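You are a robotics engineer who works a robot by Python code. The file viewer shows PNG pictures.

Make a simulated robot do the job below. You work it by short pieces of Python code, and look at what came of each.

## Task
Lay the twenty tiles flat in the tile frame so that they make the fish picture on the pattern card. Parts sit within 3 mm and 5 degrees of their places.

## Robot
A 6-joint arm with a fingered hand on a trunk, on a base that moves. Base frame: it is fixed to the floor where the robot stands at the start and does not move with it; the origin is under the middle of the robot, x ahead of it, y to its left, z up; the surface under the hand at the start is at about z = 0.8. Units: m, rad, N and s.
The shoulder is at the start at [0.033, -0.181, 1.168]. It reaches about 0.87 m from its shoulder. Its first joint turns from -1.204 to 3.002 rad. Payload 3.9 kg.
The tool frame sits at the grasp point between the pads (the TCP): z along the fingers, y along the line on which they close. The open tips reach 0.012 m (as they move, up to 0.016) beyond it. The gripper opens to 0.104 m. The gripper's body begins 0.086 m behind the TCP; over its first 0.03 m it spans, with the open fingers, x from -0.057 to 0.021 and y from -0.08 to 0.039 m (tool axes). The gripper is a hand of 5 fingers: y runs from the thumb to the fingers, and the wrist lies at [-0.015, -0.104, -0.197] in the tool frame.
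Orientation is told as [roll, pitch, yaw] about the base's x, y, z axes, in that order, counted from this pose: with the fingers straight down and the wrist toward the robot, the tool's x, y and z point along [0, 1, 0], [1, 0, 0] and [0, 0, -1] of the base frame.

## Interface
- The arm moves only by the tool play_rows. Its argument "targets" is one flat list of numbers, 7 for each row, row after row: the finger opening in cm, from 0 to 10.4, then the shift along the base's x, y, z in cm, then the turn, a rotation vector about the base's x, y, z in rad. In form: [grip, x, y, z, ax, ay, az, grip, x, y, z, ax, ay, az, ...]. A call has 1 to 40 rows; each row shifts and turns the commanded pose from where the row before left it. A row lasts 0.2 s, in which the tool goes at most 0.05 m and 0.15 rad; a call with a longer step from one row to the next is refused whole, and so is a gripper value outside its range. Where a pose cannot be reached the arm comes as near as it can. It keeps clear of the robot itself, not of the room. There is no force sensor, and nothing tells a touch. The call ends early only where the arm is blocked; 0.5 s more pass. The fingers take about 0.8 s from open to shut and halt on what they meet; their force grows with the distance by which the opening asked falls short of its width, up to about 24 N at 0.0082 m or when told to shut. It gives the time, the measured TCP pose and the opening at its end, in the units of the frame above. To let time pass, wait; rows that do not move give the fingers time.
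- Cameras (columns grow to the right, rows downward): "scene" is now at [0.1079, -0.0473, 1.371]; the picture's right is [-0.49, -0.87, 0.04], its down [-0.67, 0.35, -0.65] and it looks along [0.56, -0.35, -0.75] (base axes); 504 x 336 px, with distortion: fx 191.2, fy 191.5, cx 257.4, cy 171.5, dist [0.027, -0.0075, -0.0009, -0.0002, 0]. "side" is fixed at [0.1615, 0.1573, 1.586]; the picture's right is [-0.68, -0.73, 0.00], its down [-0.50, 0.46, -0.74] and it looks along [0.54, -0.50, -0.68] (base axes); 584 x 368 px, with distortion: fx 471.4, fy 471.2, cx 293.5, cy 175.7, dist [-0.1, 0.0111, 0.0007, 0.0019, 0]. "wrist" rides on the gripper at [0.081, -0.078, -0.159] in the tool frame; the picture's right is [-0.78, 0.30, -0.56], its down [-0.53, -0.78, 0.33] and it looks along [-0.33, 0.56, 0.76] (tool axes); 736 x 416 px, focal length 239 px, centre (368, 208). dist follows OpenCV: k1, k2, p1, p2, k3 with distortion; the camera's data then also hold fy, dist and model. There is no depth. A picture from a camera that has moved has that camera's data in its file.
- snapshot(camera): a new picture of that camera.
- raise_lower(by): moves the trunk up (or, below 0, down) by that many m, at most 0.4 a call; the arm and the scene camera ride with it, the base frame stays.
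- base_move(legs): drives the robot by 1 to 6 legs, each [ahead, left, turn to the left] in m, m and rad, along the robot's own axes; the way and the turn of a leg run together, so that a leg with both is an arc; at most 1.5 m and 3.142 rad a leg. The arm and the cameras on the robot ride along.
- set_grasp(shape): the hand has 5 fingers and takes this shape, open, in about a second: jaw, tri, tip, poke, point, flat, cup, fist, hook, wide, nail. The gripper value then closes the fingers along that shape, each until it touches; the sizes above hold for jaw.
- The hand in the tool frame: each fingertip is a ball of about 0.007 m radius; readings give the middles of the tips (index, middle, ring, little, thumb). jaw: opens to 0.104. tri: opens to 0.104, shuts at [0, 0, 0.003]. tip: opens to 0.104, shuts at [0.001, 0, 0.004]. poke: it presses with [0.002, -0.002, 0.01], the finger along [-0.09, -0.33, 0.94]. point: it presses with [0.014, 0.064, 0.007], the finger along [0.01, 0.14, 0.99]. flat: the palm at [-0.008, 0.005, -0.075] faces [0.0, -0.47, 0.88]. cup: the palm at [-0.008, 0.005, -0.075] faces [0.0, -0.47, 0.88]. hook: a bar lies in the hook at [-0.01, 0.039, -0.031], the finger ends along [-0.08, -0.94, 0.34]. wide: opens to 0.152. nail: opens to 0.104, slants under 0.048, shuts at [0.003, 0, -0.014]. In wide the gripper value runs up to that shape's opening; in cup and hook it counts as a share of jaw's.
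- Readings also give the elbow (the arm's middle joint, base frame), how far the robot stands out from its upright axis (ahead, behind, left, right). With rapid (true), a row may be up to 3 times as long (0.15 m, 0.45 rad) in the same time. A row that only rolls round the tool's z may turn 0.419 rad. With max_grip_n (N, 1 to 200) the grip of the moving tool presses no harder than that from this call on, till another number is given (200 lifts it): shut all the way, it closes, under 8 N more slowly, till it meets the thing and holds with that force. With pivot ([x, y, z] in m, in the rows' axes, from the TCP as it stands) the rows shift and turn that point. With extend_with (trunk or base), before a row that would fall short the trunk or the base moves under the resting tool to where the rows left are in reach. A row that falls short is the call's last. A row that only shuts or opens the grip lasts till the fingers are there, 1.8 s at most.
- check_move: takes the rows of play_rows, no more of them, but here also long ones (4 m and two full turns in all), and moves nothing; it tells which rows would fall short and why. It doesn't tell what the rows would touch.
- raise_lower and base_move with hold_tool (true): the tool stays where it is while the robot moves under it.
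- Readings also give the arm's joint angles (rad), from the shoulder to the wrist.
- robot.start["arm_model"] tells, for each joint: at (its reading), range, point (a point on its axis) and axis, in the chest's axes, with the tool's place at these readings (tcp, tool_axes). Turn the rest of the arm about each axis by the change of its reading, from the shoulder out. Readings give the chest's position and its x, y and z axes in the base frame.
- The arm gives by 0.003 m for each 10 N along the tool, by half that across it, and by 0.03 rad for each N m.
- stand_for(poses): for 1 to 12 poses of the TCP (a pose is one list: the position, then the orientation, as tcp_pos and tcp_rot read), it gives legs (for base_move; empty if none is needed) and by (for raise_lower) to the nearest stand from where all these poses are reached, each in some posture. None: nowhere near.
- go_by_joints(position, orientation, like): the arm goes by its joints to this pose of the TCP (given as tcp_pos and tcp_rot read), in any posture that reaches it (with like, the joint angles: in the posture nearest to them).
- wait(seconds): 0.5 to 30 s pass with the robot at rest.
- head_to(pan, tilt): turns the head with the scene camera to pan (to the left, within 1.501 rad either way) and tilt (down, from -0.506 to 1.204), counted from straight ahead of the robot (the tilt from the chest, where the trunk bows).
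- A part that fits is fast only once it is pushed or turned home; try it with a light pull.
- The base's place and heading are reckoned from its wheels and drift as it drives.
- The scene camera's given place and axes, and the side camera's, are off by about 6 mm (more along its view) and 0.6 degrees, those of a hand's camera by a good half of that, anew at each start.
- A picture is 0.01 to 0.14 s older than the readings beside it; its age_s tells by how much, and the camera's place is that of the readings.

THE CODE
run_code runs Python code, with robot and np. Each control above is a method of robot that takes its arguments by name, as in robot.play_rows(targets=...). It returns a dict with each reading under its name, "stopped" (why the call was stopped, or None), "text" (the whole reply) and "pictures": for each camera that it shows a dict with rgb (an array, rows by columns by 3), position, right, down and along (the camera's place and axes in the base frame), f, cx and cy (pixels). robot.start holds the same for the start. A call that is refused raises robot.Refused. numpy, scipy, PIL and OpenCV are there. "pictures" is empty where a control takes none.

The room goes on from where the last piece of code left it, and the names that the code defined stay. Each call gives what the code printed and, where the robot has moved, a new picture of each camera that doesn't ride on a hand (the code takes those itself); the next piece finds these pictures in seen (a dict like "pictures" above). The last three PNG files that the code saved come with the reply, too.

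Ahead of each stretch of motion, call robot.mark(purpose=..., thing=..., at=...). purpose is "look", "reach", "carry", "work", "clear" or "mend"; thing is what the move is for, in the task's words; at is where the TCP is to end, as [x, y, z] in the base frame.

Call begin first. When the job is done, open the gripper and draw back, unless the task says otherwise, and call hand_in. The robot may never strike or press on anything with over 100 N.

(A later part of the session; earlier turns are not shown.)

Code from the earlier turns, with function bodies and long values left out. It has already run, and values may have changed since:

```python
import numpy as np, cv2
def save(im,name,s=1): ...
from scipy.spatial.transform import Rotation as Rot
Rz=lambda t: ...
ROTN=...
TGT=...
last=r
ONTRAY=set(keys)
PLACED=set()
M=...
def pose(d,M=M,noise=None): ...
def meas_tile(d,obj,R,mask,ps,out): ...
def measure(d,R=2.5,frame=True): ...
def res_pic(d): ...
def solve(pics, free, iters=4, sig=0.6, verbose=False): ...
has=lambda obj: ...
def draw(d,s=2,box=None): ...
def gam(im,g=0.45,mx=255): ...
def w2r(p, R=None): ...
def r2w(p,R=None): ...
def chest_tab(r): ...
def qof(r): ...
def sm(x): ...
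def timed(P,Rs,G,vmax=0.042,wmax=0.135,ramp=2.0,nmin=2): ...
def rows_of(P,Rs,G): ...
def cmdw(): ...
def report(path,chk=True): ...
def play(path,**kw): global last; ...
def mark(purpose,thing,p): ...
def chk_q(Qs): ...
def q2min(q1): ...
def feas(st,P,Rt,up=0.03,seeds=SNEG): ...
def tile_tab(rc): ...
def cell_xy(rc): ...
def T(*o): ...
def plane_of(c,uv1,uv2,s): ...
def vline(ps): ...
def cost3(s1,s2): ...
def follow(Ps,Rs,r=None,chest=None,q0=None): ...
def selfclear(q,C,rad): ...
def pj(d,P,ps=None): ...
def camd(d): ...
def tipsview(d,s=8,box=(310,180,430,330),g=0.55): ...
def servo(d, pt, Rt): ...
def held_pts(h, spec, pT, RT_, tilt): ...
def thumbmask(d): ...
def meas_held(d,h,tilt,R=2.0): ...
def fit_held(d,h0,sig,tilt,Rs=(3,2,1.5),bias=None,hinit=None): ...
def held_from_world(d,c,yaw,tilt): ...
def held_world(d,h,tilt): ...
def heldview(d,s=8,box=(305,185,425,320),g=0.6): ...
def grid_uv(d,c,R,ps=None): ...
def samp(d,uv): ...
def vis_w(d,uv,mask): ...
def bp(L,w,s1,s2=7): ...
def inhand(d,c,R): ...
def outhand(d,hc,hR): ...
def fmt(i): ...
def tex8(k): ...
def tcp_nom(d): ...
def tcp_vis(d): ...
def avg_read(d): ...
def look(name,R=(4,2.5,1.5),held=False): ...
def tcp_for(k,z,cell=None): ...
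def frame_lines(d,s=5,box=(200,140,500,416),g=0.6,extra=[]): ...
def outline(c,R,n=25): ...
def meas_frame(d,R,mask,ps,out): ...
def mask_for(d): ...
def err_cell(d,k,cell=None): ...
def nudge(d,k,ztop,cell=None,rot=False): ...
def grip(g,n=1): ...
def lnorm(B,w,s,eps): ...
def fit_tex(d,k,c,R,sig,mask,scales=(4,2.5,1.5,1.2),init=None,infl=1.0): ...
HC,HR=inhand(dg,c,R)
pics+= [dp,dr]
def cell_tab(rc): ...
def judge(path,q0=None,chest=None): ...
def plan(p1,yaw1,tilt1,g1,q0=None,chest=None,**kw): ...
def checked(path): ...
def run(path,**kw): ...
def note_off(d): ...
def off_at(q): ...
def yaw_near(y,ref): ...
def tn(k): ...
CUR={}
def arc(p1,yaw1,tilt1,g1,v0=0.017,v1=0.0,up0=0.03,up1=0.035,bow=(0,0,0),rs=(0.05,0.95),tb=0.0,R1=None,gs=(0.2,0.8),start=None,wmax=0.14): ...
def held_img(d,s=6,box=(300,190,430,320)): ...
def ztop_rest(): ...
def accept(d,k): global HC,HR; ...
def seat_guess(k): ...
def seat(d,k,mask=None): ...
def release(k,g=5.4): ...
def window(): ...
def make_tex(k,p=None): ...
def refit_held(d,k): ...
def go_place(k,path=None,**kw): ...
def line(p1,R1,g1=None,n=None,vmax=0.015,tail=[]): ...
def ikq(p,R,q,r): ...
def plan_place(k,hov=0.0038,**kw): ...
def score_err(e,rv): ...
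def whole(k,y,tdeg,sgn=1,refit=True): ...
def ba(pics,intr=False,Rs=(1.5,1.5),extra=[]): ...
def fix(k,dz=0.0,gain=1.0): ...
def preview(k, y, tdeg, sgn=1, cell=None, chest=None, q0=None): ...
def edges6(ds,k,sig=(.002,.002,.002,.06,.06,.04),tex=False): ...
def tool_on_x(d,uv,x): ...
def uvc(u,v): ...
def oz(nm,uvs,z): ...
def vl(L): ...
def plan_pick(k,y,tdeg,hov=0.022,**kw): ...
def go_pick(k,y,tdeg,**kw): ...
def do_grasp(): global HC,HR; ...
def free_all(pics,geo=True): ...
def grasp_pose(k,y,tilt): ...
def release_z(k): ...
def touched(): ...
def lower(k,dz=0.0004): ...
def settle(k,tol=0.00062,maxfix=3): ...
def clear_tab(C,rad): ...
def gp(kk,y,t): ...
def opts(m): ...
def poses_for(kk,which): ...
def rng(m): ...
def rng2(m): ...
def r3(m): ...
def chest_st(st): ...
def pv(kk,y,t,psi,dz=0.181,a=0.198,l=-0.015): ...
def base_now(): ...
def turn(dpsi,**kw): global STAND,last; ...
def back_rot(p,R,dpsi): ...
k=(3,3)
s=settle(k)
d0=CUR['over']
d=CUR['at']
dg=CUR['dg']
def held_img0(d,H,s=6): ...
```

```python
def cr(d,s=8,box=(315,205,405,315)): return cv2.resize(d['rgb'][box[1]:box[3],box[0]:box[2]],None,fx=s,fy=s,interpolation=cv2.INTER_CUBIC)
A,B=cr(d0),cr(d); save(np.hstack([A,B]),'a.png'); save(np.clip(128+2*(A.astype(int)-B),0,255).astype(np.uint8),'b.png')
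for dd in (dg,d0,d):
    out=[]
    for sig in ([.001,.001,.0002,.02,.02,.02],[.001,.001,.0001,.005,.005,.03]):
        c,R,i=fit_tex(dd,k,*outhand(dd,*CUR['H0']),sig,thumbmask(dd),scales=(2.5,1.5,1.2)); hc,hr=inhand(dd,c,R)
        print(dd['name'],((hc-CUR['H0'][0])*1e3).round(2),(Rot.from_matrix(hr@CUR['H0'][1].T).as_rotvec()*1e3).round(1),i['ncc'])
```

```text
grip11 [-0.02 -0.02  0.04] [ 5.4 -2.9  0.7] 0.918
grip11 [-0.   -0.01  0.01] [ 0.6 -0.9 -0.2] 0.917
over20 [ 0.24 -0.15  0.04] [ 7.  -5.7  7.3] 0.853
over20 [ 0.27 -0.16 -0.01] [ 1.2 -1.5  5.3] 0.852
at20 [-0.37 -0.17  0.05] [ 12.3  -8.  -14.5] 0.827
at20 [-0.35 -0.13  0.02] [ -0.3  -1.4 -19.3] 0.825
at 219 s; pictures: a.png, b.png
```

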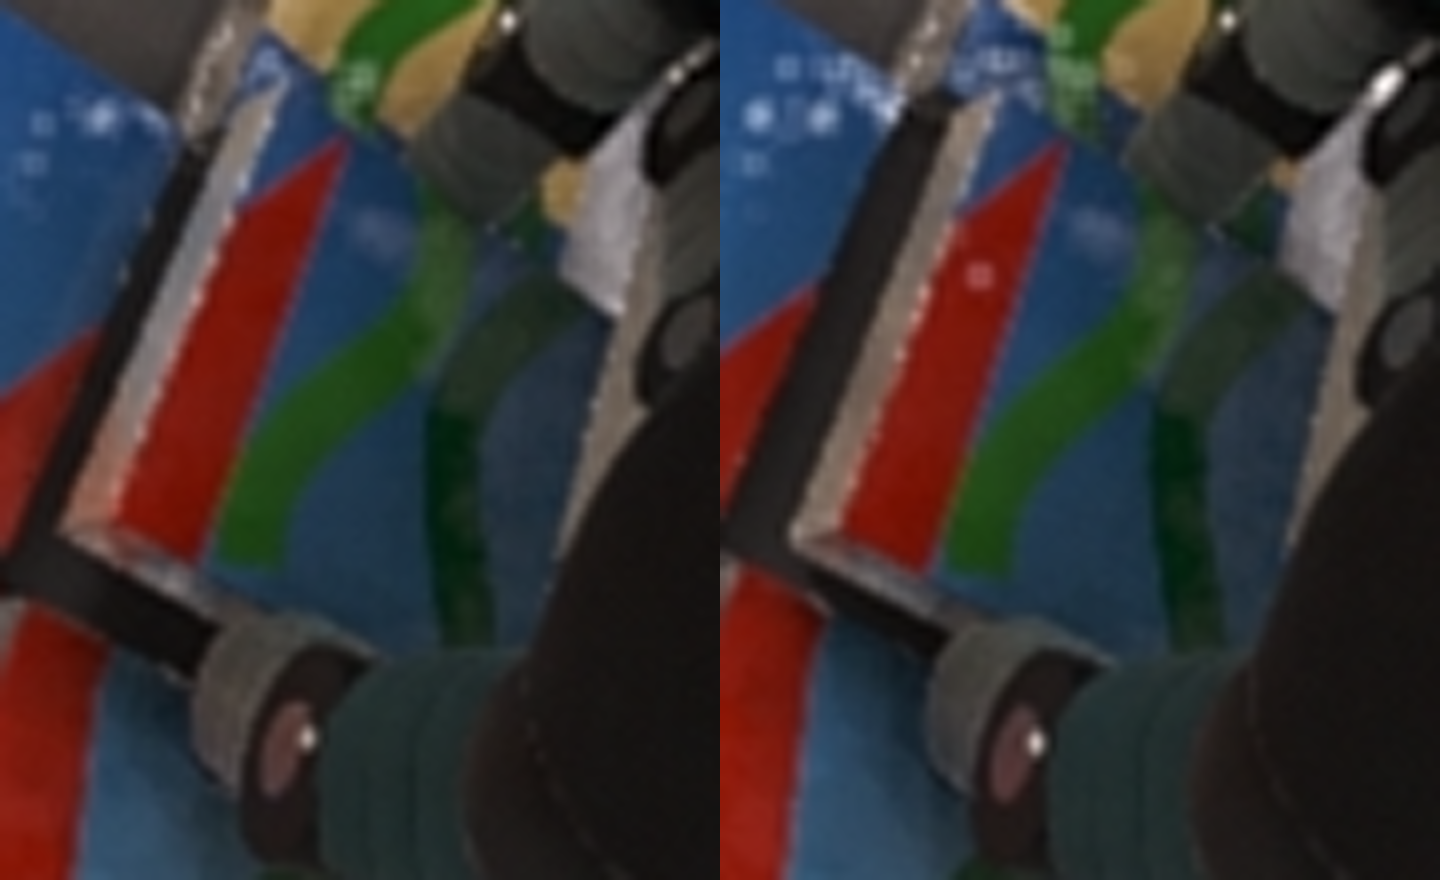

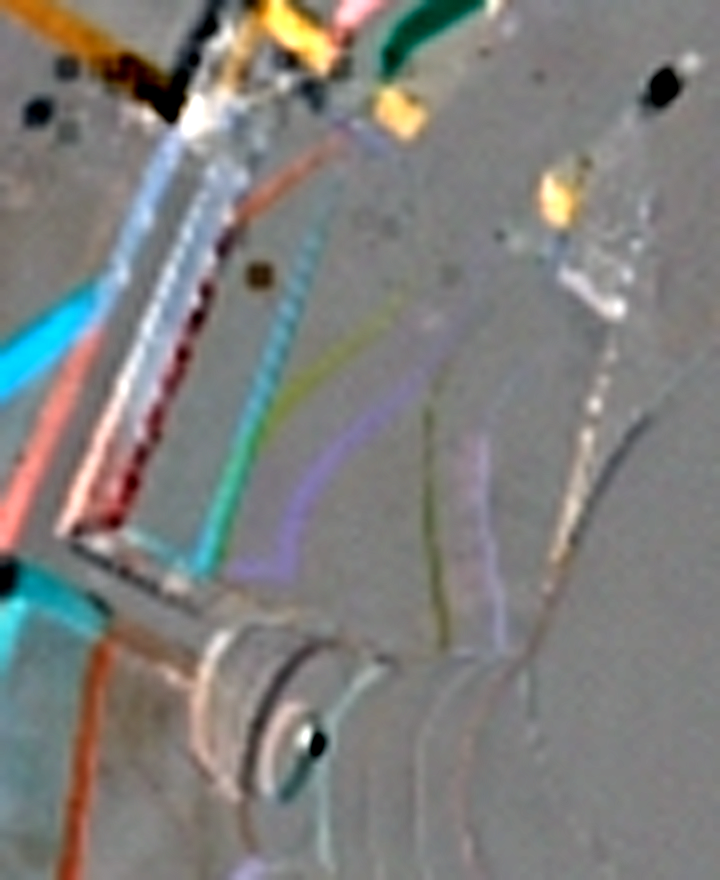

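```python
def fix(k,dz=0.0,gain=1.0,up=0.0):
    d=CUR['at']; pc,Rc=nudge(d,k,CUR['z']+dz); p0=cmdw()[0]; dp_=pc-p0; dp_[:2]*=gain; dp_[2]=min(dp_[2],up); print('shift',(dp_*1e3).round(2))
    pp,Rp=tcp_for(k,CUR['z']); yw=Rot.from_matrix(Rp@tcp_vis(d)[1].T).as_rotvec()[2]; yw=0 if abs(yw)<0.012 else np.sign(yw)*(abs(yw)-0.003)
    play(line(p0+dp_,Rz(yw)@Rc,vmax=0.006))
    d=look('at%d%d+'%TGT[k],held=True,R=(2.5,1.5)); CUR['at']=d; accept(d,k); return d,err_cell(d,k)
print(CUR['z']-M['frame'][6])
dp,(e,rv)=fix(k,0.01,0.85,up=0.0004); print(score_err(e,rv)); save(held_img(CUR['at'],8),'a.png')
```

```text
0.015597498293273726
shift [-0.26 -1.27  0.4 ]
t 220.1 stopped None read-cmd mm [-1.2 -1.4  3.7] mrad [ 2. -0. -1.] grip 0.0413 tips [[0.1, 27.9, 4.1], [-0.5, -30.5, 2.8]] chest z 1.3506
at20+ n 510 res 0.108 noise [ 0.6  0.6 -3.6 -0.2  0.  -0.2] vis-cmd [-1.7 -0.8  3.3] [ 2.1 -0.8 -3.6]
 held x [ 0.3 -0.2 -0.1  6.4 -1.5 -5.4] sd [ 0.2  0.1  0.2  7.6 11.   5.7] vis 0.74 ncc 0.861
tile-cell (up,left) mm [-0.44 -0.47] top over rim 16.0 rot mrad [  8.2  -3.2 -19.3]
0.0007888851158957188
at 220 s; pictures: scene, side, a.png
```

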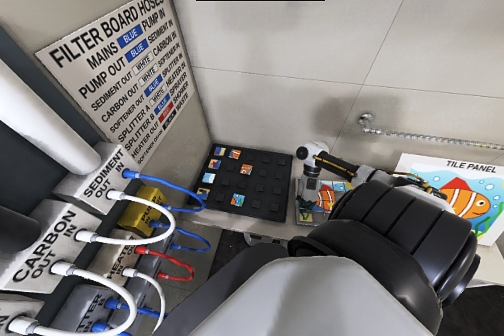

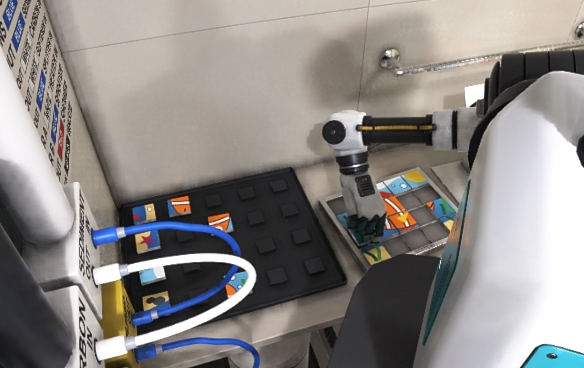

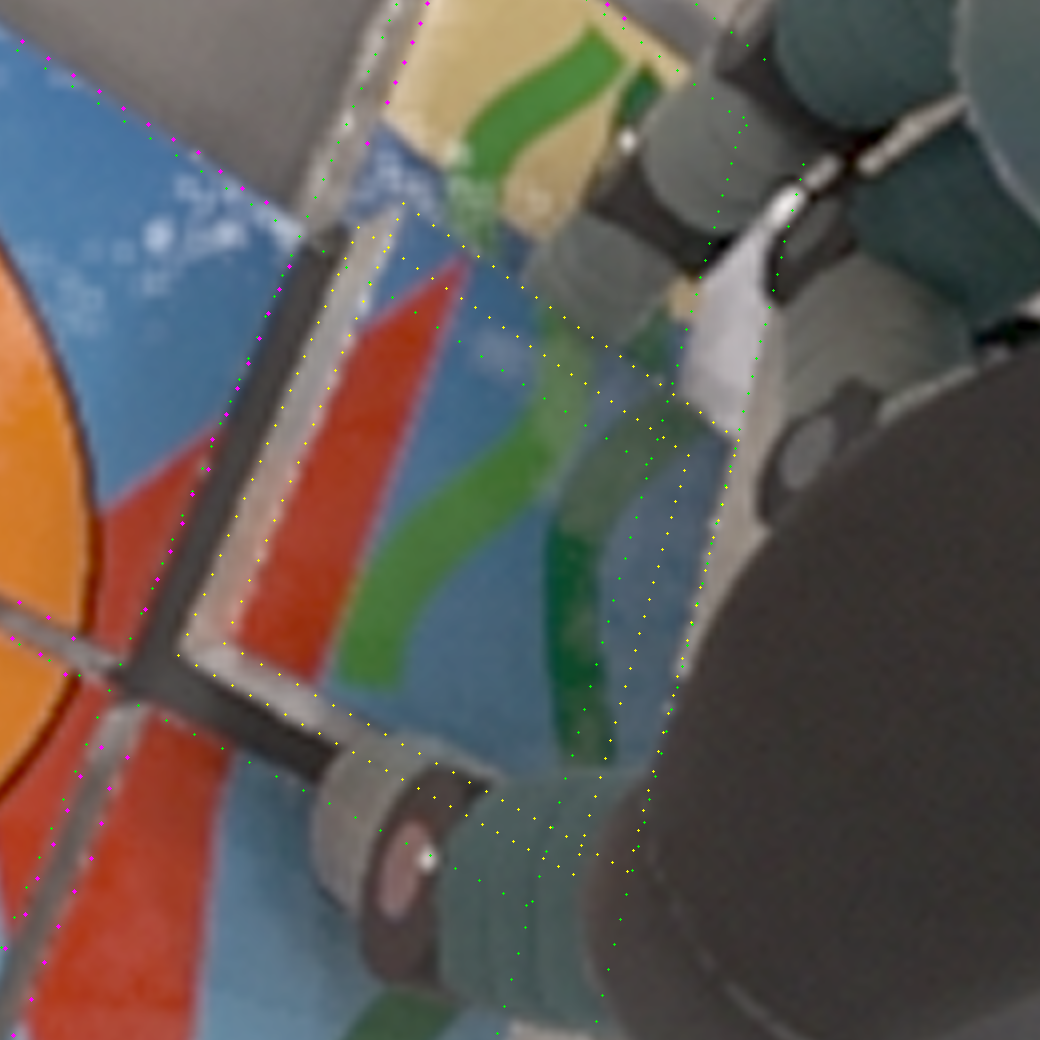

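```python
def release_z(k):
    rr,cc=TGT[k]; y=(CUR['y']+ROTN[k])%4; dirn=[(-1,0),(0,-1),(1,0),(0,1)][y]; nb=[(rr+dirn[0],cc+dirn[1]),(rr-dirn[0],cc-dirn[1])]
    occ={TGT[p] for p in PLACED}; f=M['frame']
    zs=np.array([ztop_rest() if n in occ else f[6] if not(0<=n[0]<4 and 0<=n[1]<5) else f[7]-0.0005 for n in nb])
    ft=np.array(last['fingertips'])[[0,4]]; ft[:,0]=0; ft[:,2]=0.5*ft[:,2]+0.5*np.array([0.004,0.0032]); drop=-((ft-HC)@HR[:,2])
    return (zs+drop+np.array([0.0084,0.0090])).max(),zs
dp,(e,rv)=fix(k,0.01,0.7,up=0.0002); s=score_err(e,rv); print(s); save(held_img(CUR['at'],8),'a.png')
if s<0.00065: d=release(k)
```

```text
shift [0.27 0.36 0.2 ]
t 220.8 stopped None read-cmd mm [-0.8 -1.1  4.5] mrad [ 4. -0.  0.] grip 0.0413 tips [[0.1, 27.9, 4.1], [-0.5, -30.5, 2.8]] chest z 1.3506
at20+ n 495 res 0.094 noise [ 0.1 -0.7 -2.5 -0.6  0.8 -0.5] vis-cmd [-1.5 -0.7  3.6] [ 3.4 -1.4 -1.6]
 held x [ 0.3 -0.2 -0.1  6.8 -4.5 -7.4] sd [ 0.2  0.1  0.2  7.5 10.8  5.8] vis 0.74 ncc 0.862
tile-cell (up,left) mm [ 0.08 -0.08] top over rim 16.56 rot mrad [ 9.5 -7.  -3. ]
7.634547500149094e-05
t 222.1 stopped None read-cmd mm [-1.  -1.2  4.6] mrad [ 2. -0.  0.] grip 0.0556 tips [[0.0, 33.8, 3.9], [0.0, -35.1, 2.8]] chest z 1.3506
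rel20 n 492 res 0.098 noise [ 1.  -0.5 -2.7 -0.6  0.9 -0.5] vis-cmd [-1.6 -0.8  3.7] [ 3.1 -1.2 -1.9]
 seat (1, 1) flat [-0.5  0.3  0.   0.2 -0.1 -1.5] sd [0.1 0.1 0.1 1.  1.  3.6] vis 0.74 ncc 0.866
 seat (1, 1) free [ -0.9   0.9  -1.1  31.  -13.8  -4.2] sd [ 0.3  0.3  0.6  9.5 12.7  5.7] vis 0.74 ncc 0.871
 edges [-0.63  0.27]
at 222 s; pictures: scene, side, a.png
```

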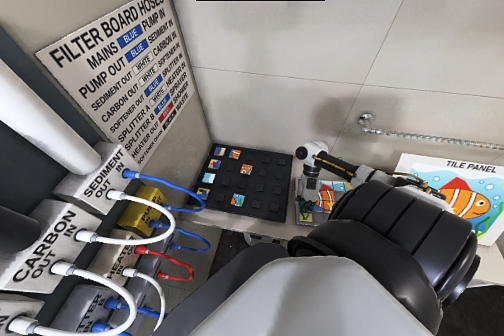

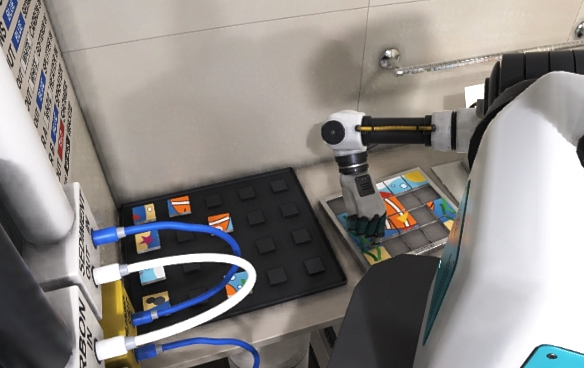

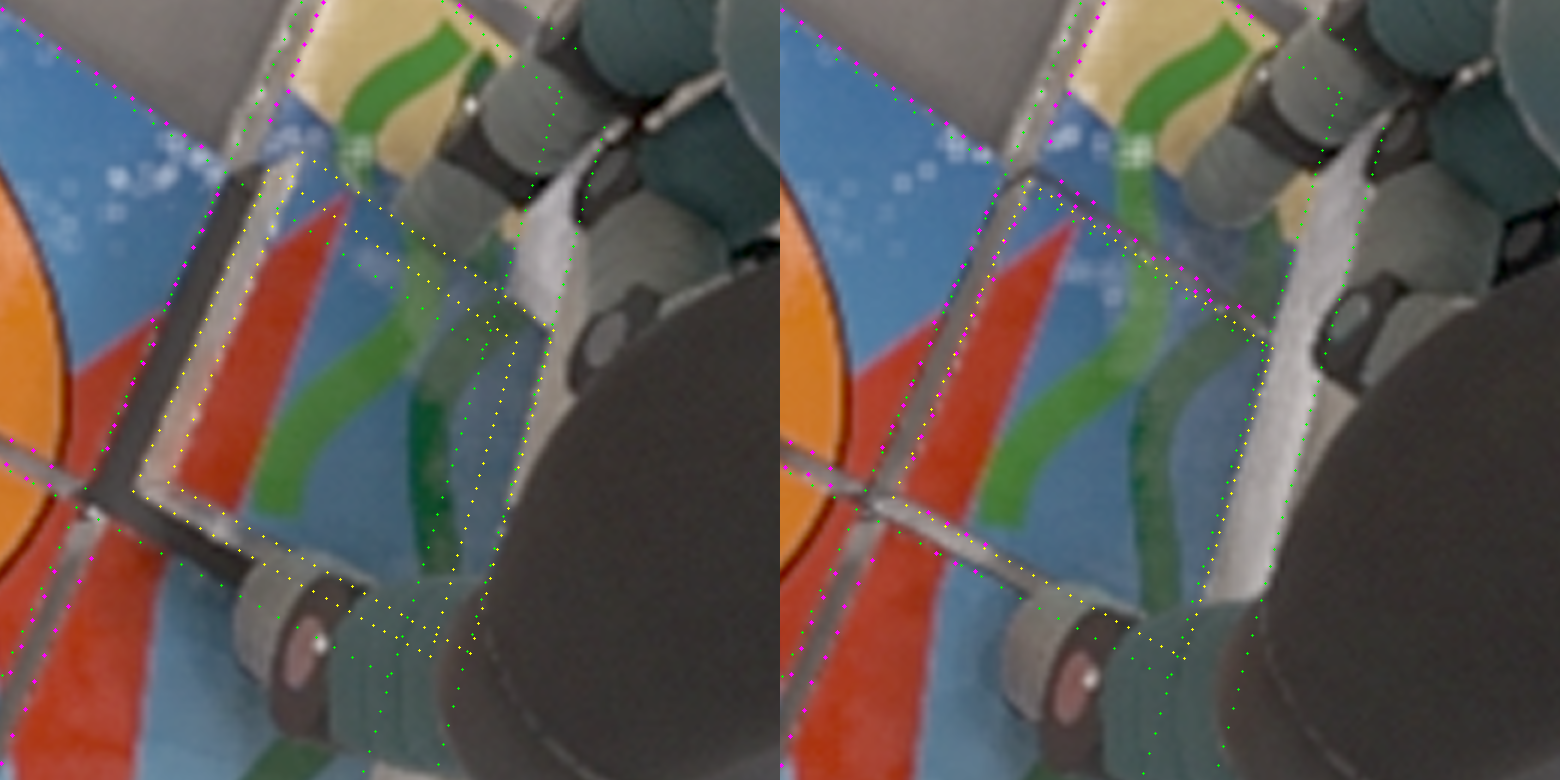

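```python
BW=M['tile'][(0,2)][0]+0.058; LW=M['tile'][(1,0)][1]+0.056; print(BW,LW,{kk:M['tile'][kk].round(4) for kk in sorted(ONTRAY)})
from scipy.ndimage import map_coordinates
obs=[]
for dd in pics:
    if dd['kind']!='wrist': continue
    zs=np.arange(0.83,1.25,0.004); P=np.c_[np.full(len(zs),BW),np.full(len(zs),LW),zs]; ps=pose(dd)
    dep=(P-ps[0])@ps[1][:,2]; 
    if (dep>0.05).sum()<10: continue
    P=P[dep>0.05]; uv=pj(dd,P,ps); mk=mask_for(dd); ok=(uv[:,0]>12)&(uv[:,0]<724)&(uv[:,1]>12)&(uv[:,1]<404)
    ok[ok]&=mk[uv[ok,1].astype(int),uv[ok,0].astype(int)]==0
    if ok.sum()<12: continue
    uv=uv[ok]; P=P[ok]; t=uv[-1]-uv[0]; t/=np.linalg.norm(t); n=np.array([-t[1],t[0]]); g=dd['im'].mean(2); s=np.arange(-8,8.01,0.25)
    Q=uv[:,None]+s[None,:,None]*n; pr=map_coordinates(g,[Q[...,1],Q[...,0]],order=1).mean(0)
    from scipy.ndimage import gaussian_filter1d as gf
    rid=gf(pr,3,order=2); j=np.argmax(rid[6:-6])+6
    Ja=((pj(dd,P+[0.001,0,0],ps)-uv)@n).mean(); Jl=((pj(dd,P+[0,0.001,0],ps)-uv)@n).mean()
    print(dd['name'],ok.sum(),'off px',s[j],'strength',rid[j].round(2),'per mm',round(Ja,2),round(Jl,2)); obs.append((Ja,Jl,s[j],rid[j]))
O=np.array(obs); O=O[O[:,3]>0.15]; print(np.linalg.lstsq(O[:,:2],O[:,2],rcond=None))
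```

```text
0.9171991328566849 0.36426527226810484 {(0, 0): array([0.8584, 0.3084, 0.0074]), (0, 1): array([ 0.8588,  0.2297, -0.0358]), (1, 0): array([0.7766, 0.3083, 0.0095]), (1, 2): array([ 0.7774,  0.1508, -0.0362]), (2, 0): array([0.6948, 0.3078, 0.0475]), (3, 0): array([ 0.6131,  0.3074, -0.008 ]), (3, 2): array([ 0.6139,  0.1499, -0.0452])}
w2 18 off px -1.75 strength 0.64 per mm 0.56 -0.32
hov23 61 off px -2.75 strength 0.63 per mm 0.55 -0.45
hov22 42 off px -4.0 strength 0.6 per mm 0.58 -0.6
hov24 66 off px -2.0 strength 0.72 per mm 0.54 -0.35
over30 64 off px -1.5 strength 0.96 per mm 0.43 -0.28
rel30 64 off px -1.5 strength 0.94 per mm 0.43 -0.28
hov34 70 off px -2.5 strength 0.87 per mm 0.41 -0.37
over01 81 off px -0.75 strength 1.22 per mm 0.48 -0.2
rel01 79 off px -0.75 strength 1.18 per mm 0.48 -0.2
hov21 24 off px -6.0 strength 0.59 per mm 0.62 -0.86
hov03 60 off px -1.5 strength 0.84 per mm 0.72 -0.33
over11 59 off px -0.75 strength 0.87 per mm 0.47 -0.2
rel11 59 off px -0.75 strength 0.89 per mm 0.47 -0.2
hov33 58 off px -4.0 strength 0.63 per mm 0.45 -0.47
hov11 32 off px -5.25 strength 0.53 per mm 0.75 -0.82
(array([1.95017441, 8.5817263 ]), array([0.83196164]), np.int32(2), array([2.65604253, 0.51025858]))
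at 222 s; pictures: none, as the robot has not moved
```

```python
def settle(k,tol=0.00062,maxfix=3):
    dp,(e,rv)=lower(k)
    for j in range(maxfix):
        if score_err(e,rv)<=tol: break
        assert not (touched() and j>0),'a fingertip touches'
        dp,(e,rv)=fix(k,0.01 if touched() else 0.0004,0.75,up=0.0005 if touched() else 0.0003)
    return score_err(e,rv)
CUR.update(wall=1,sgn=1); k=(1,0)
d=go_pick(k,1,-7); save(draw(d,2),'b.png'); sd=ba(window(),Rs=(1.5,))
pg,Rg=grasp_pose(k,1,CUR['tilt']); print('to grasp',((pg-tcp_vis(d)[0])*1e3).round(1),(Rot.from_matrix(Rg@tcp_vis(d)[1].T).as_rotvec()*1e3).round(1))
```

```text
plan {'bow': (0, 0, 0), 'rs': (0.03, 0.97), 'tb': 0} bad 0 rows 17 {'back': 72, 'left': 7, 'hose': 88, 'rail': 101, 'card': 149, 'table': 181, 'q2': 362, 'cam': 19} qend [ 0.63  0.14  0.91  0.57 -1.   -0.96]
t 226.1 stopped None read-cmd mm [-1.7  0.2  3.6] mrad [-4.  2. -1.] grip 0.0576 tips [[0.0, 33.8, 3.9], [-0.3, -36.1, 2.6]] chest z 1.3499
hov10 n 274 res 0.067 noise [-0.   0.7 -1.9  1.  -0.3 -0.3] vis-cmd [-1.1 -0.2  2.7] [-3.6  2.  -2.7]
to grasp mm [ -1.    2.9 -22. ]
geo [ 47.6  824.68   8.26   0.38] ext [ 3.5 -0.9  0.2 -0.2  0.4  4.8] frame [ 687.01 -228.83  105.62   51.08   -0.65   11.45  817.91  816.15] zp [0.821] stand [-0.  -0.1  3.2]
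to grasp [ -1.    2.8 -22. ] [ 3.6 -1.5  3.4]
at 226 s; pictures: scene, side, b.png
```

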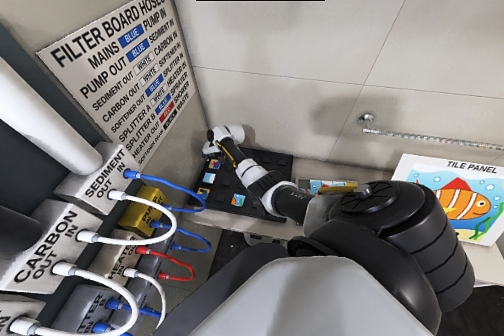

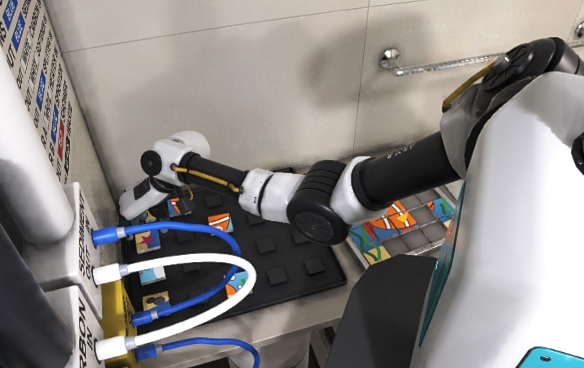

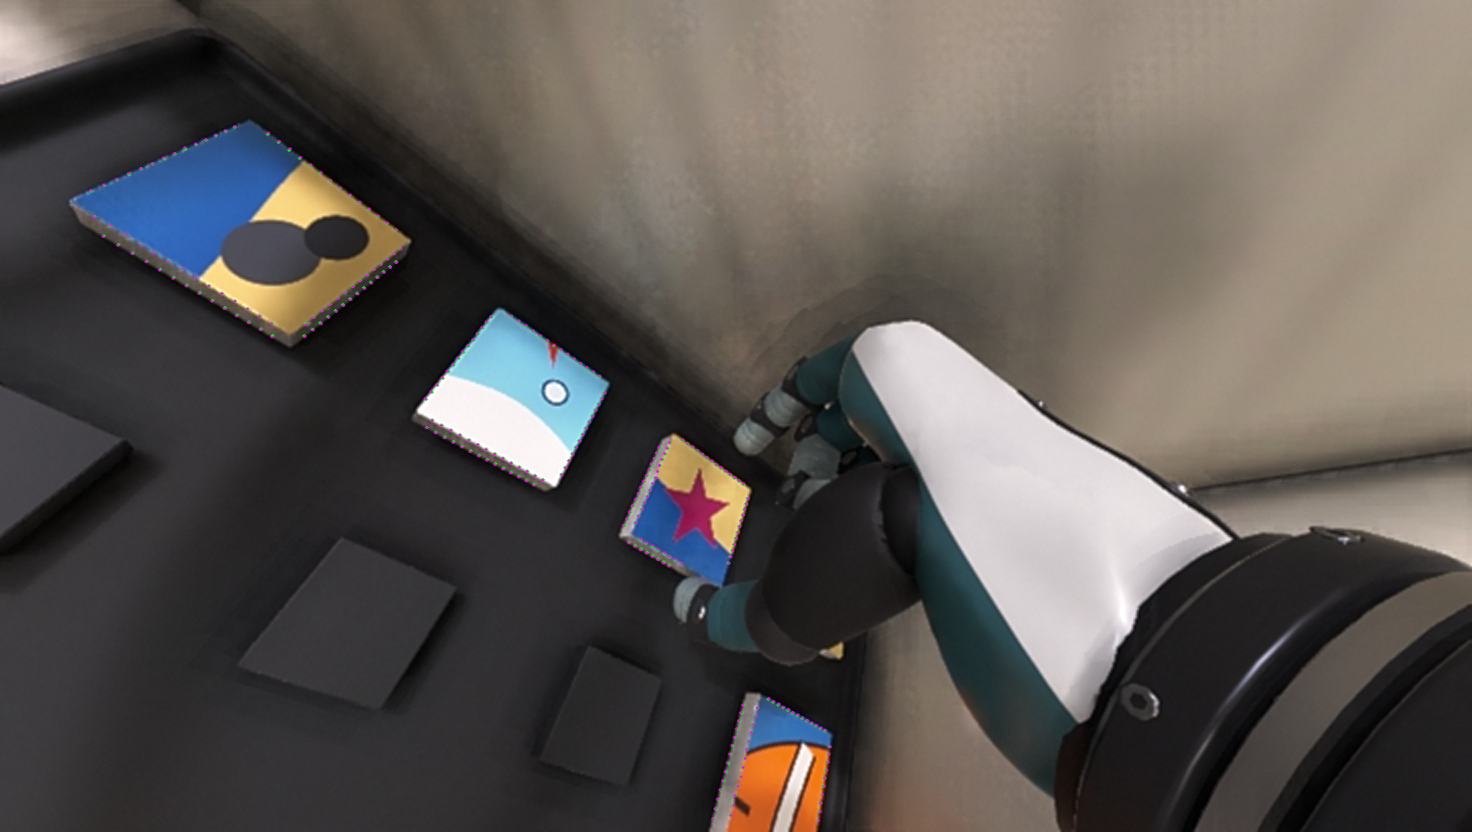

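```python
dg=do_grasp(); d=go_place(k); print('big',CUR['big'],release_z(k)); save(held_img(d),'a.png')
assert not CUR['big']
s=settle(k); print('score',s); save(held_img(CUR['at'],8),'a.png')
if s<0.00065: d=release(k)
```

```text
t 229.3 stopped None read-cmd mm [-1.4 -0.8  3.2] mrad [-8.  2. -4.] grip 0.0413 tips [[-1.4, 27.9, 3.6], [-0.4, -30.3, 2.9]] chest z 1.3499
grip10 n 212 res 0.061 noise [-1.   1.  -0.6 -0.  -0.1  0.1] vis-cmd [-2.  -1.4  2.8] [-8.5  2.2 -4.1]
grip fit x [ 0.1 -2.1 -0.   2.   0.9 -8.4] sd [0.1 0.1 0.2 3.4 3.4 2.8] vis 0.75 ncc 0.947 HC [-1.1 -0.3 -0. ] sep 58.2 tips under top [2.6 4. ]
plan {'bow': (0, 0, 0), 'rs': (0.03, 0.97), 'tb': 0} bad 0 rows 17 {'back': 88, 'left': 4, 'hose': 82, 'rail': 99, 'card': 87, 'table': 169, 'q2': 367, 'cam': 22} qend [-0.7   1.25  1.8   1.75 -1.31 -2.42]
t 234.1 stopped None read-cmd mm [-2.4 -1.2  2.8] mrad [ 1. -2.  0.] grip 0.0422 tips [[0.4, 28.2, 3.1], [1.1, -29.7, 2.6]] chest z 1.3499
over31 n 396 res 0.108 noise [-1.2 -1.6  1.4 -0.  -0.2  0.6] vis-cmd [-2.1 -1.4  3.1] [-1.3 -3.9  1.9]
 held x [ 0.6 -0.8 -0.  -9.2 20.1 -0.9] sd [0.1 0.1 0.2 6.4 6.8 3.8] vis 0.76 ncc 0.909
tile-cell (up,left) mm [-0.99 -2.49] top over rim 19.88 rot mrad [-8.8 17.2  1. ]
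big False (np.float64(0.8332952602350517), array([0.81790909, 0.82099418]))
t 235.2 stopped None read-cmd mm [-1.5 -1.   5.3] mrad [-1. -5.  2.] grip 0.0422 tips [[0.4, 28.2, 3.1], [1.1, -29.7, 2.6]] chest z 1.35
at31 n 388 res 0.104 noise [-1.5 -0.3 -1.4  0.2 -0.  -0.9] vis-cmd [-1.6 -0.9  3.5] [-2.4 -4.4  1.4]
 held x [ 0.6 -0.9 -0.  -7.8 18.  -7.8] sd [0.1 0.1 0.2 6.  6.5 3.6] vis 0.76 ncc 0.914
tile-cell (up,left) mm [0.64 0.42] top over rim 16.08 rot mrad [-8.7 14.6 -6.4]
shift [-0.44 -0.36 -0.3 ]
t 235.9 stopped None read-cmd mm [-1.4 -0.8  5.4] mrad [ 0. -6. -1.] grip 0.0419 tips [[0.4, 28.2, 3.1], [0.4, -29.8, 3.9]] chest z 1.35
at31+ n 388 res 0.098 noise [-1.5  0.4  0.4 -0.2 -0.1 -1.4] vis-cmd [-1.5 -0.7  3.5] [-1.6 -6.4  0.6]
 held x [ 0.5 -0.4 -0.  -0.9 14.7 11.8] sd [0.1 0.1 0.2 6.5 6.7 3.7] vis 0.76 ncc 0.912
tile-cell (up,left) mm [0.21 0.73] top over rim 15.87 rot mrad [-1.6  8.5 12.5]
Traceback (most recent call last):
  File "code110", line 3, in <module>
    s=settle(k); print('score',s); save(held_img(CUR['at'],8),'a.png')
  File "code109", line 5, in settle
    assert not (touched() and j>0),'a fingertip touches'
           ^^^^^^^^^^^^^^^^^^^^^^^
AssertionError: a fingertip touches
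at 236 s; pictures: scene, side, a.png
```

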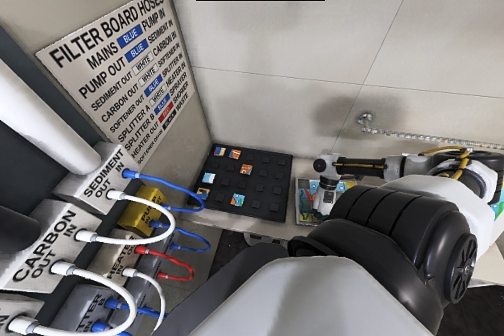

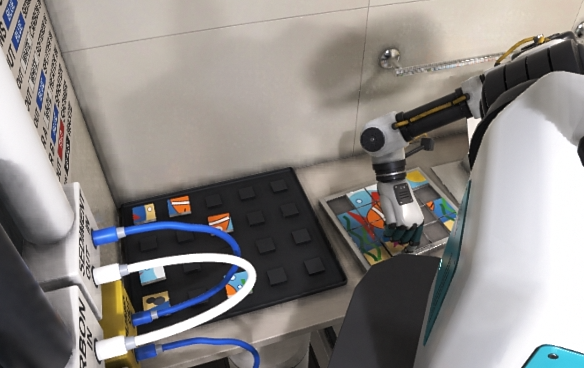

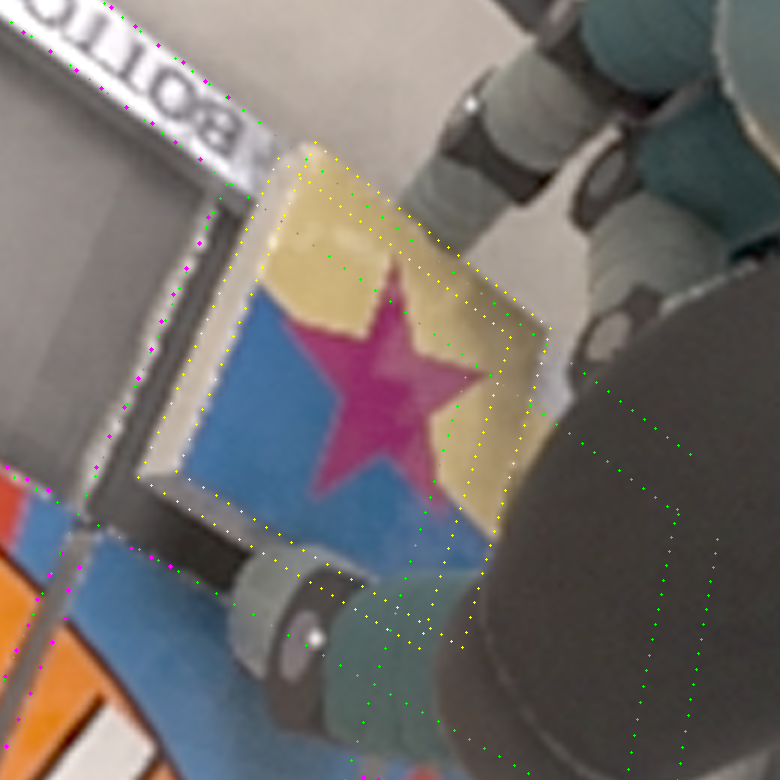

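```python
def release_z(k):
    rr,cc=TGT[k]; y=(CUR['y']+ROTN[k])%4; dirn=[(-1,0),(0,-1),(1,0),(0,1)][y]; nb=[(rr+dirn[0],cc+dirn[1]),(rr-dirn[0],cc-dirn[1])]
    occ={TGT[p] for p in PLACED}; f=M['frame']
    zs=np.array([ztop_rest() if n in occ else f[6] if not(0<=n[0]<4 and 0<=n[1]<5) else f[7]-0.0005 for n in nb])
    ft=np.array([[0,0.028,0.004],[0,-0.0305,0.0033]]); drop=-((ft-HC)@HR[:,2])
    return (zs+drop+np.array([0.0086,0.0095])).max(),zs
print(release_z(k)[0]-M['frame'][6])
p0,R0=cmdw(); play(line(p0+[0,0,0.0006],R0,vmax=0.006))
d=look('at31++',held=True,R=(2.5,1.5)); CUR['at']=d; accept(d,k); e,rv=err_cell(d,k); s=score_err(e,rv); print(s)
save(held_img(CUR['at'],8),'a.png')
if s<0.00065: d=release(k)
```

```text
0.016491830356390014
t 236.6 stopped None read-cmd mm [-1.4 -0.8  4.8] mrad [ 0. -6. -1.] grip 0.0419 tips [[0.4, 28.2, 3.1], [0.4, -29.8, 3.9]] chest z 1.3499
at31++ n 392 res 0.105 noise [-1.7  0.3  0.3 -0.2 -0.1 -1.4] vis-cmd [-1.5 -0.7  2.9] [-1.8 -6.6  0.6]
 held x [ 0.5 -0.4 -0.  -1.3 14.8 12.2] sd [0.1 0.1 0.2 6.5 6.7 3.8] vis 0.76 ncc 0.911
tile-cell (up,left) mm [0.17 0.74] top over rim 15.85 rot mrad [-2.1  8.5 12.8]
0.0009049146826806554
at 237 s; pictures: scene, side, a.png
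```

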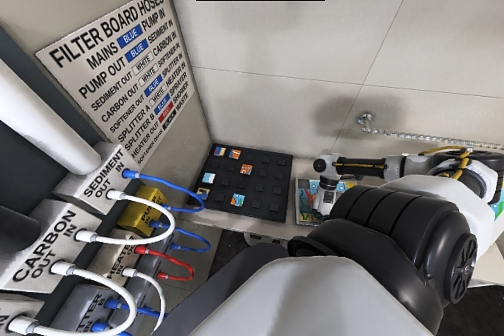

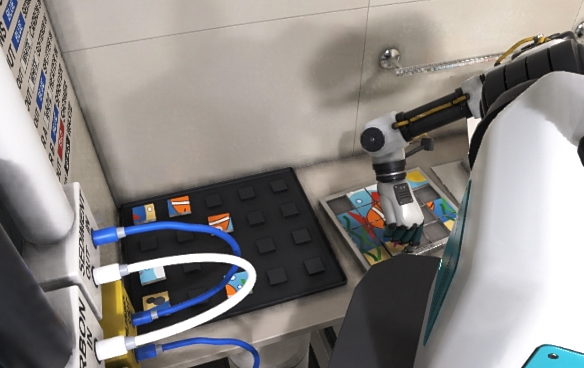

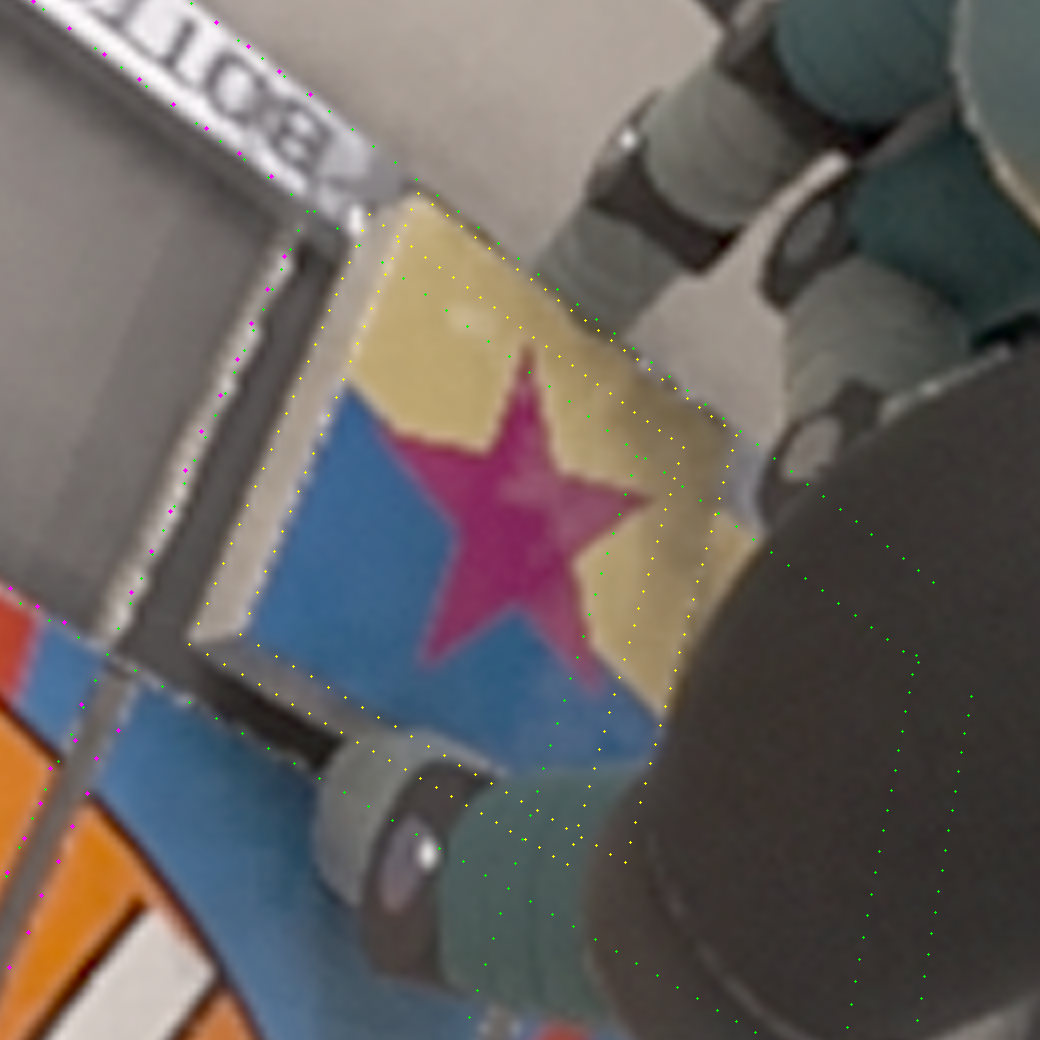

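```python
p0,R0=cmdw(); play(line(p0+[0,0,0.0007],R0,vmax=0.006))
d=look('at31+++',held=True,R=(2.5,1.5)); CUR['at']=d; accept(d,k); e,rv=err_cell(d,k); s=score_err(e,rv); print(s)
save(held_img(CUR['at'],8),'a.png')
if s<0.00065: d=release(k)
```

```text
t 237.3 stopped None read-cmd mm [-1.3 -0.9  4.4] mrad [-0. -2.  1.] grip 0.0419 tips [[0.4, 28.2, 3.1], [0.4, -29.8, 3.9]] chest z 1.3499
at31+++ n 389 res 0.108 noise [-1.1 -0.5 -1.2  0.1 -0.1 -0.8] vis-cmd [-1.3 -0.8  2.4] [-2.  -3.6  1. ]
 held x [ 0.4 -0.3 -0.  -2.  14.2 16.1] sd [0.1 0.1 0.2 6.7 7.  3.8] vis 0.75 ncc 0.907
tile-cell (up,left) mm [0.24 0.78] top over rim 16.07 rot mrad [-2.8 10.9 17.1]
0.0010452872672425141
at 237 s; pictures: scene, side, a.png
```

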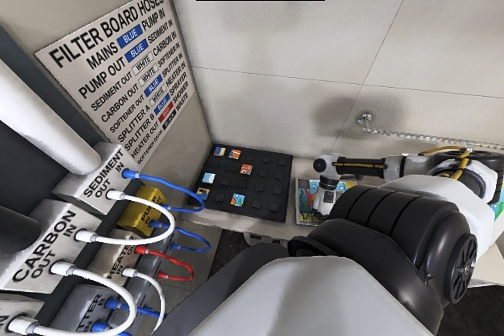

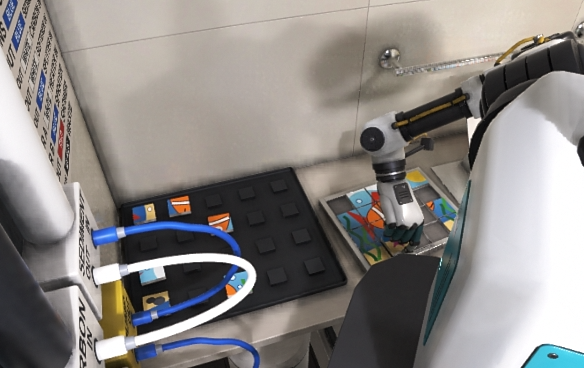

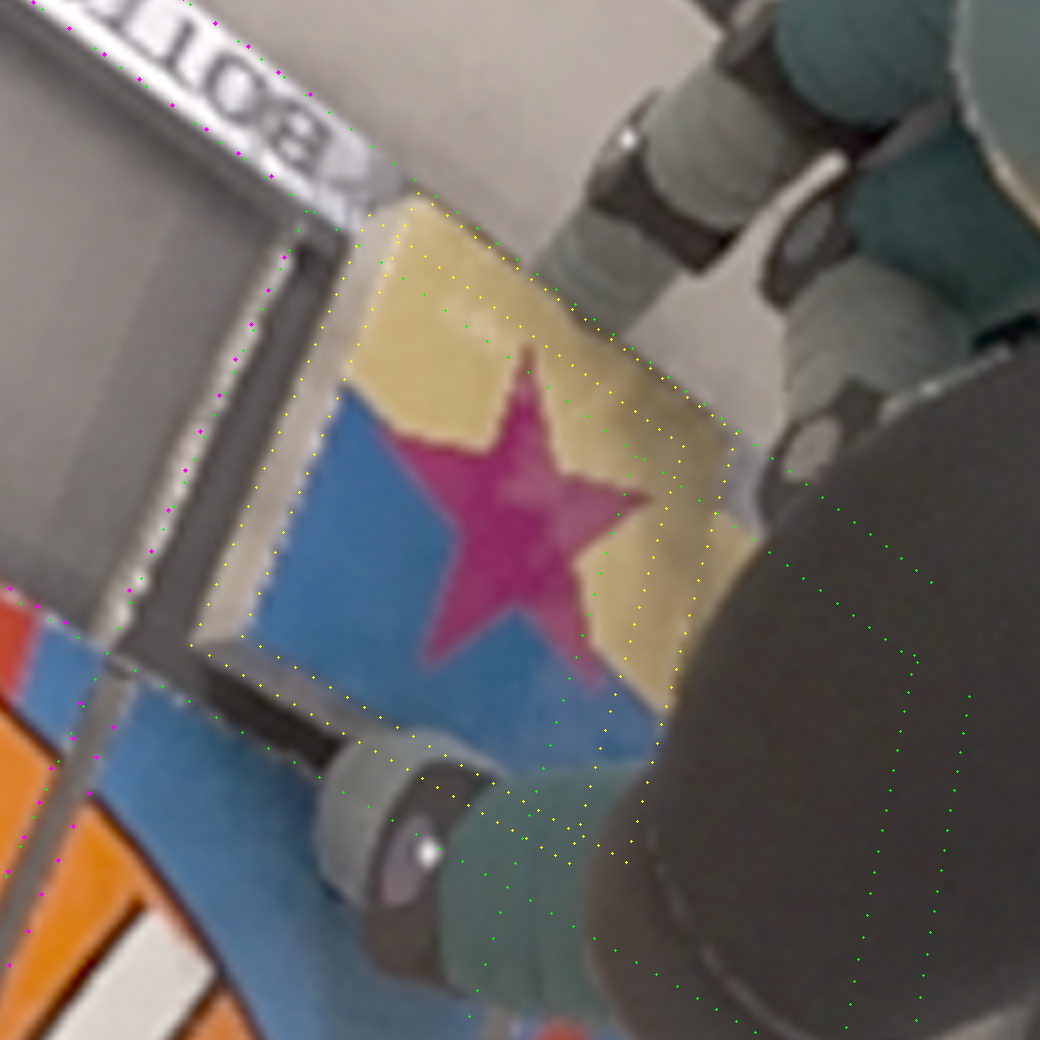

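```python
p0,R0=cmdw(); play(line(p0+Rz(M['frame'][2])@np.array([-0.0002,-0.0005,0.0007]),Rz(-0.005)@R0,vmax=0.006))
d=look('at31d',held=True,R=(2.5,1.5)); CUR['at']=d; accept(d,k); e,rv=err_cell(d,k); s=score_err(e,rv); print(s)
save(held_img(CUR['at'],8),'a.png')
if s<0.00065: d=release(k)
```

```text
t 238.0 stopped None read-cmd mm [-3.3 -0.7  2.5] mrad [ 0. -3. -3.] grip 0.042 tips [[0.4, 28.2, 3.1], [0.4, -29.8, 3.9]] chest z 1.3499
at31d n 390 res 0.103 noise [-1.3 -0.4 -0.6  0.7  0.5  0.8] vis-cmd [-1.9 -0.3  2.9] [-1.2 -4.2 -2.1]
 held x [ 0.4 -0.3 -0.  -1.4 14.9 16.8] sd [0.1 0.1 0.2 6.7 7.  3.9] vis 0.75 ncc 0.909
tile-cell (up,left) mm [-0.47  0.78] top over rim 17.29 rot mrad [-1.5 10.9  9.7]
0.000866010321763199
at 238 s; pictures: scene, side, a.png
```

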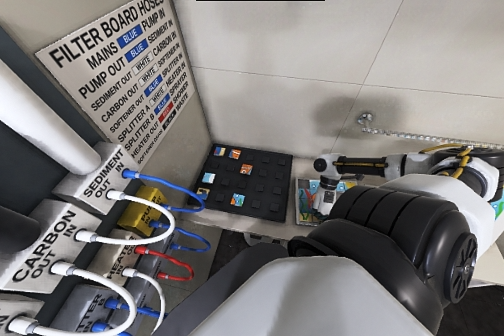

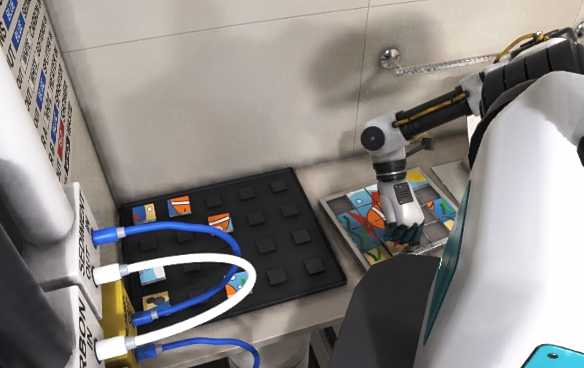

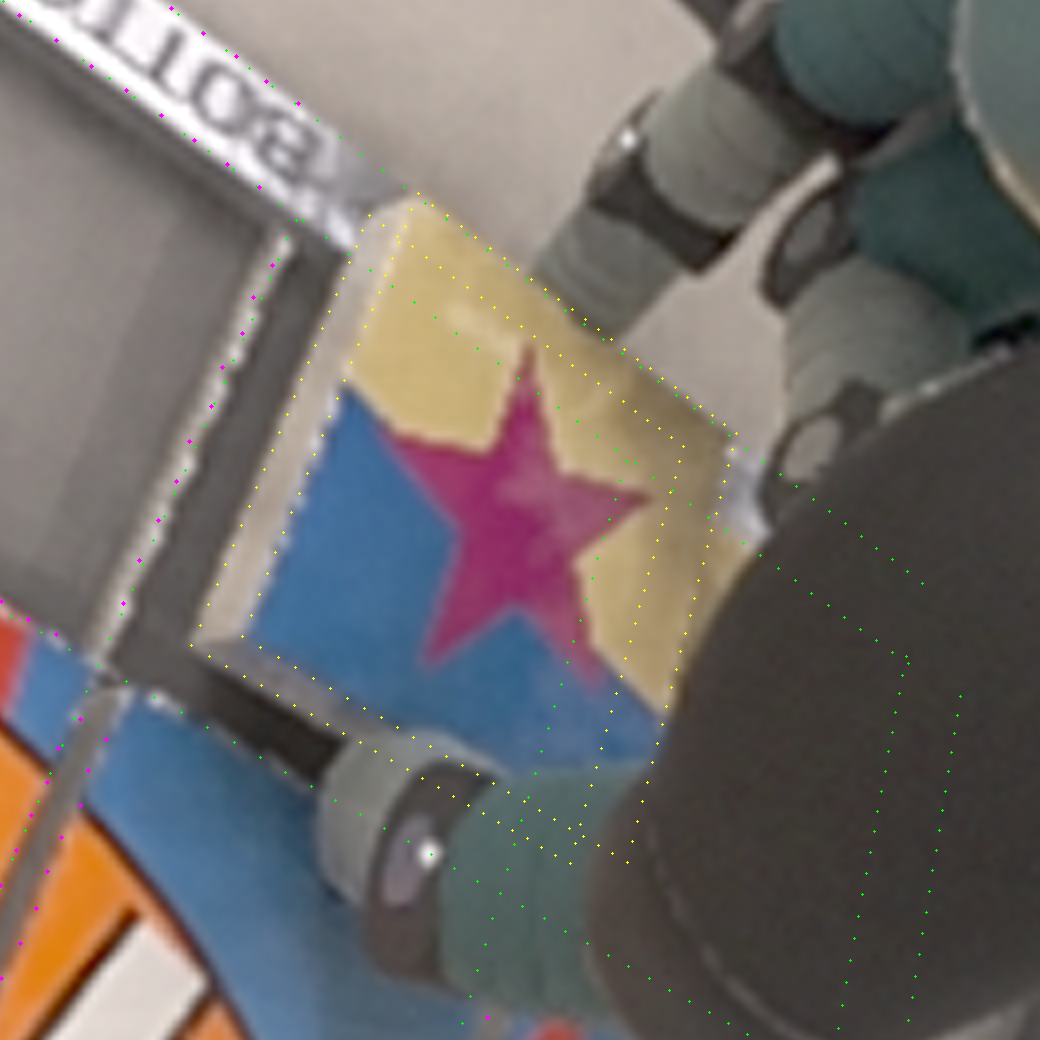

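```python
p0,R0=cmdw(); play(line(p0+Rz(M['frame'][2])@np.array([0.0003,-0.0007,-0.0002]),R0,vmax=0.006))
d=look('at31e',held=True,R=(2.5,1.5)); CUR['at']=d; accept(d,k); e,rv=err_cell(d,k); s=score_err(e,rv); print(s)
save(held_img(CUR['at'],8),'a.png')
if s<0.00068: d=release(k)
```

```text
t 238.7 stopped None read-cmd mm [-1.6 -0.9  2.5] mrad [ 0. -3. -5.] grip 0.042 tips [[0.4, 28.2, 3.1], [0.4, -29.8, 3.9]] chest z 1.3499
at31e n 393 res 0.108 noise [-1.1 -0.6  0.2 -0.1  0.4  0.3] vis-cmd [-1.8 -0.7  2.4] [-0.9 -3.1 -2.9]
 held x [ 0.4 -0.3 -0.  -2.9 15.9 17.6] sd [0.1 0.1 0.2 6.4 6.8 3.8] vis 0.75 ncc 0.91
tile-cell (up,left) mm [-0.06 -0.27] top over rim 16.57 rot mrad [-2.5 13.1  9.7]
0.00036134519245237246
t 240.0 stopped None read-cmd mm [-1.6 -0.9  2.7] mrad [ 0. -3. -3.] grip 0.0551 tips [[0.3, 34.4, 3.1], [-0.8, -35.6, 3.1]] chest z 1.3499
rel31 n 392 res 0.098 noise [-1.1 -0.4 -0.5  0.1  0.4  0.4] vis-cmd [-1.6 -0.7  2.7] [-1.  -3.  -2.5]
 seat (1, 0) flat [-0.5  0.1  0.  -0.   0.1  3.7] sd [0.1 0.1 0.1 1.  1.  2.5] vis 0.78 ncc 0.909
 seat (1, 0) free [-0.1 -0.4  0.8 -9.6 12.9 10.3] sd [0.3 0.3 0.6 7.5 7.5 4.1] vis 0.77 ncc 0.911
 edges [-0.32  0.05]
at 240 s; pictures: scene, side, a.png
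```

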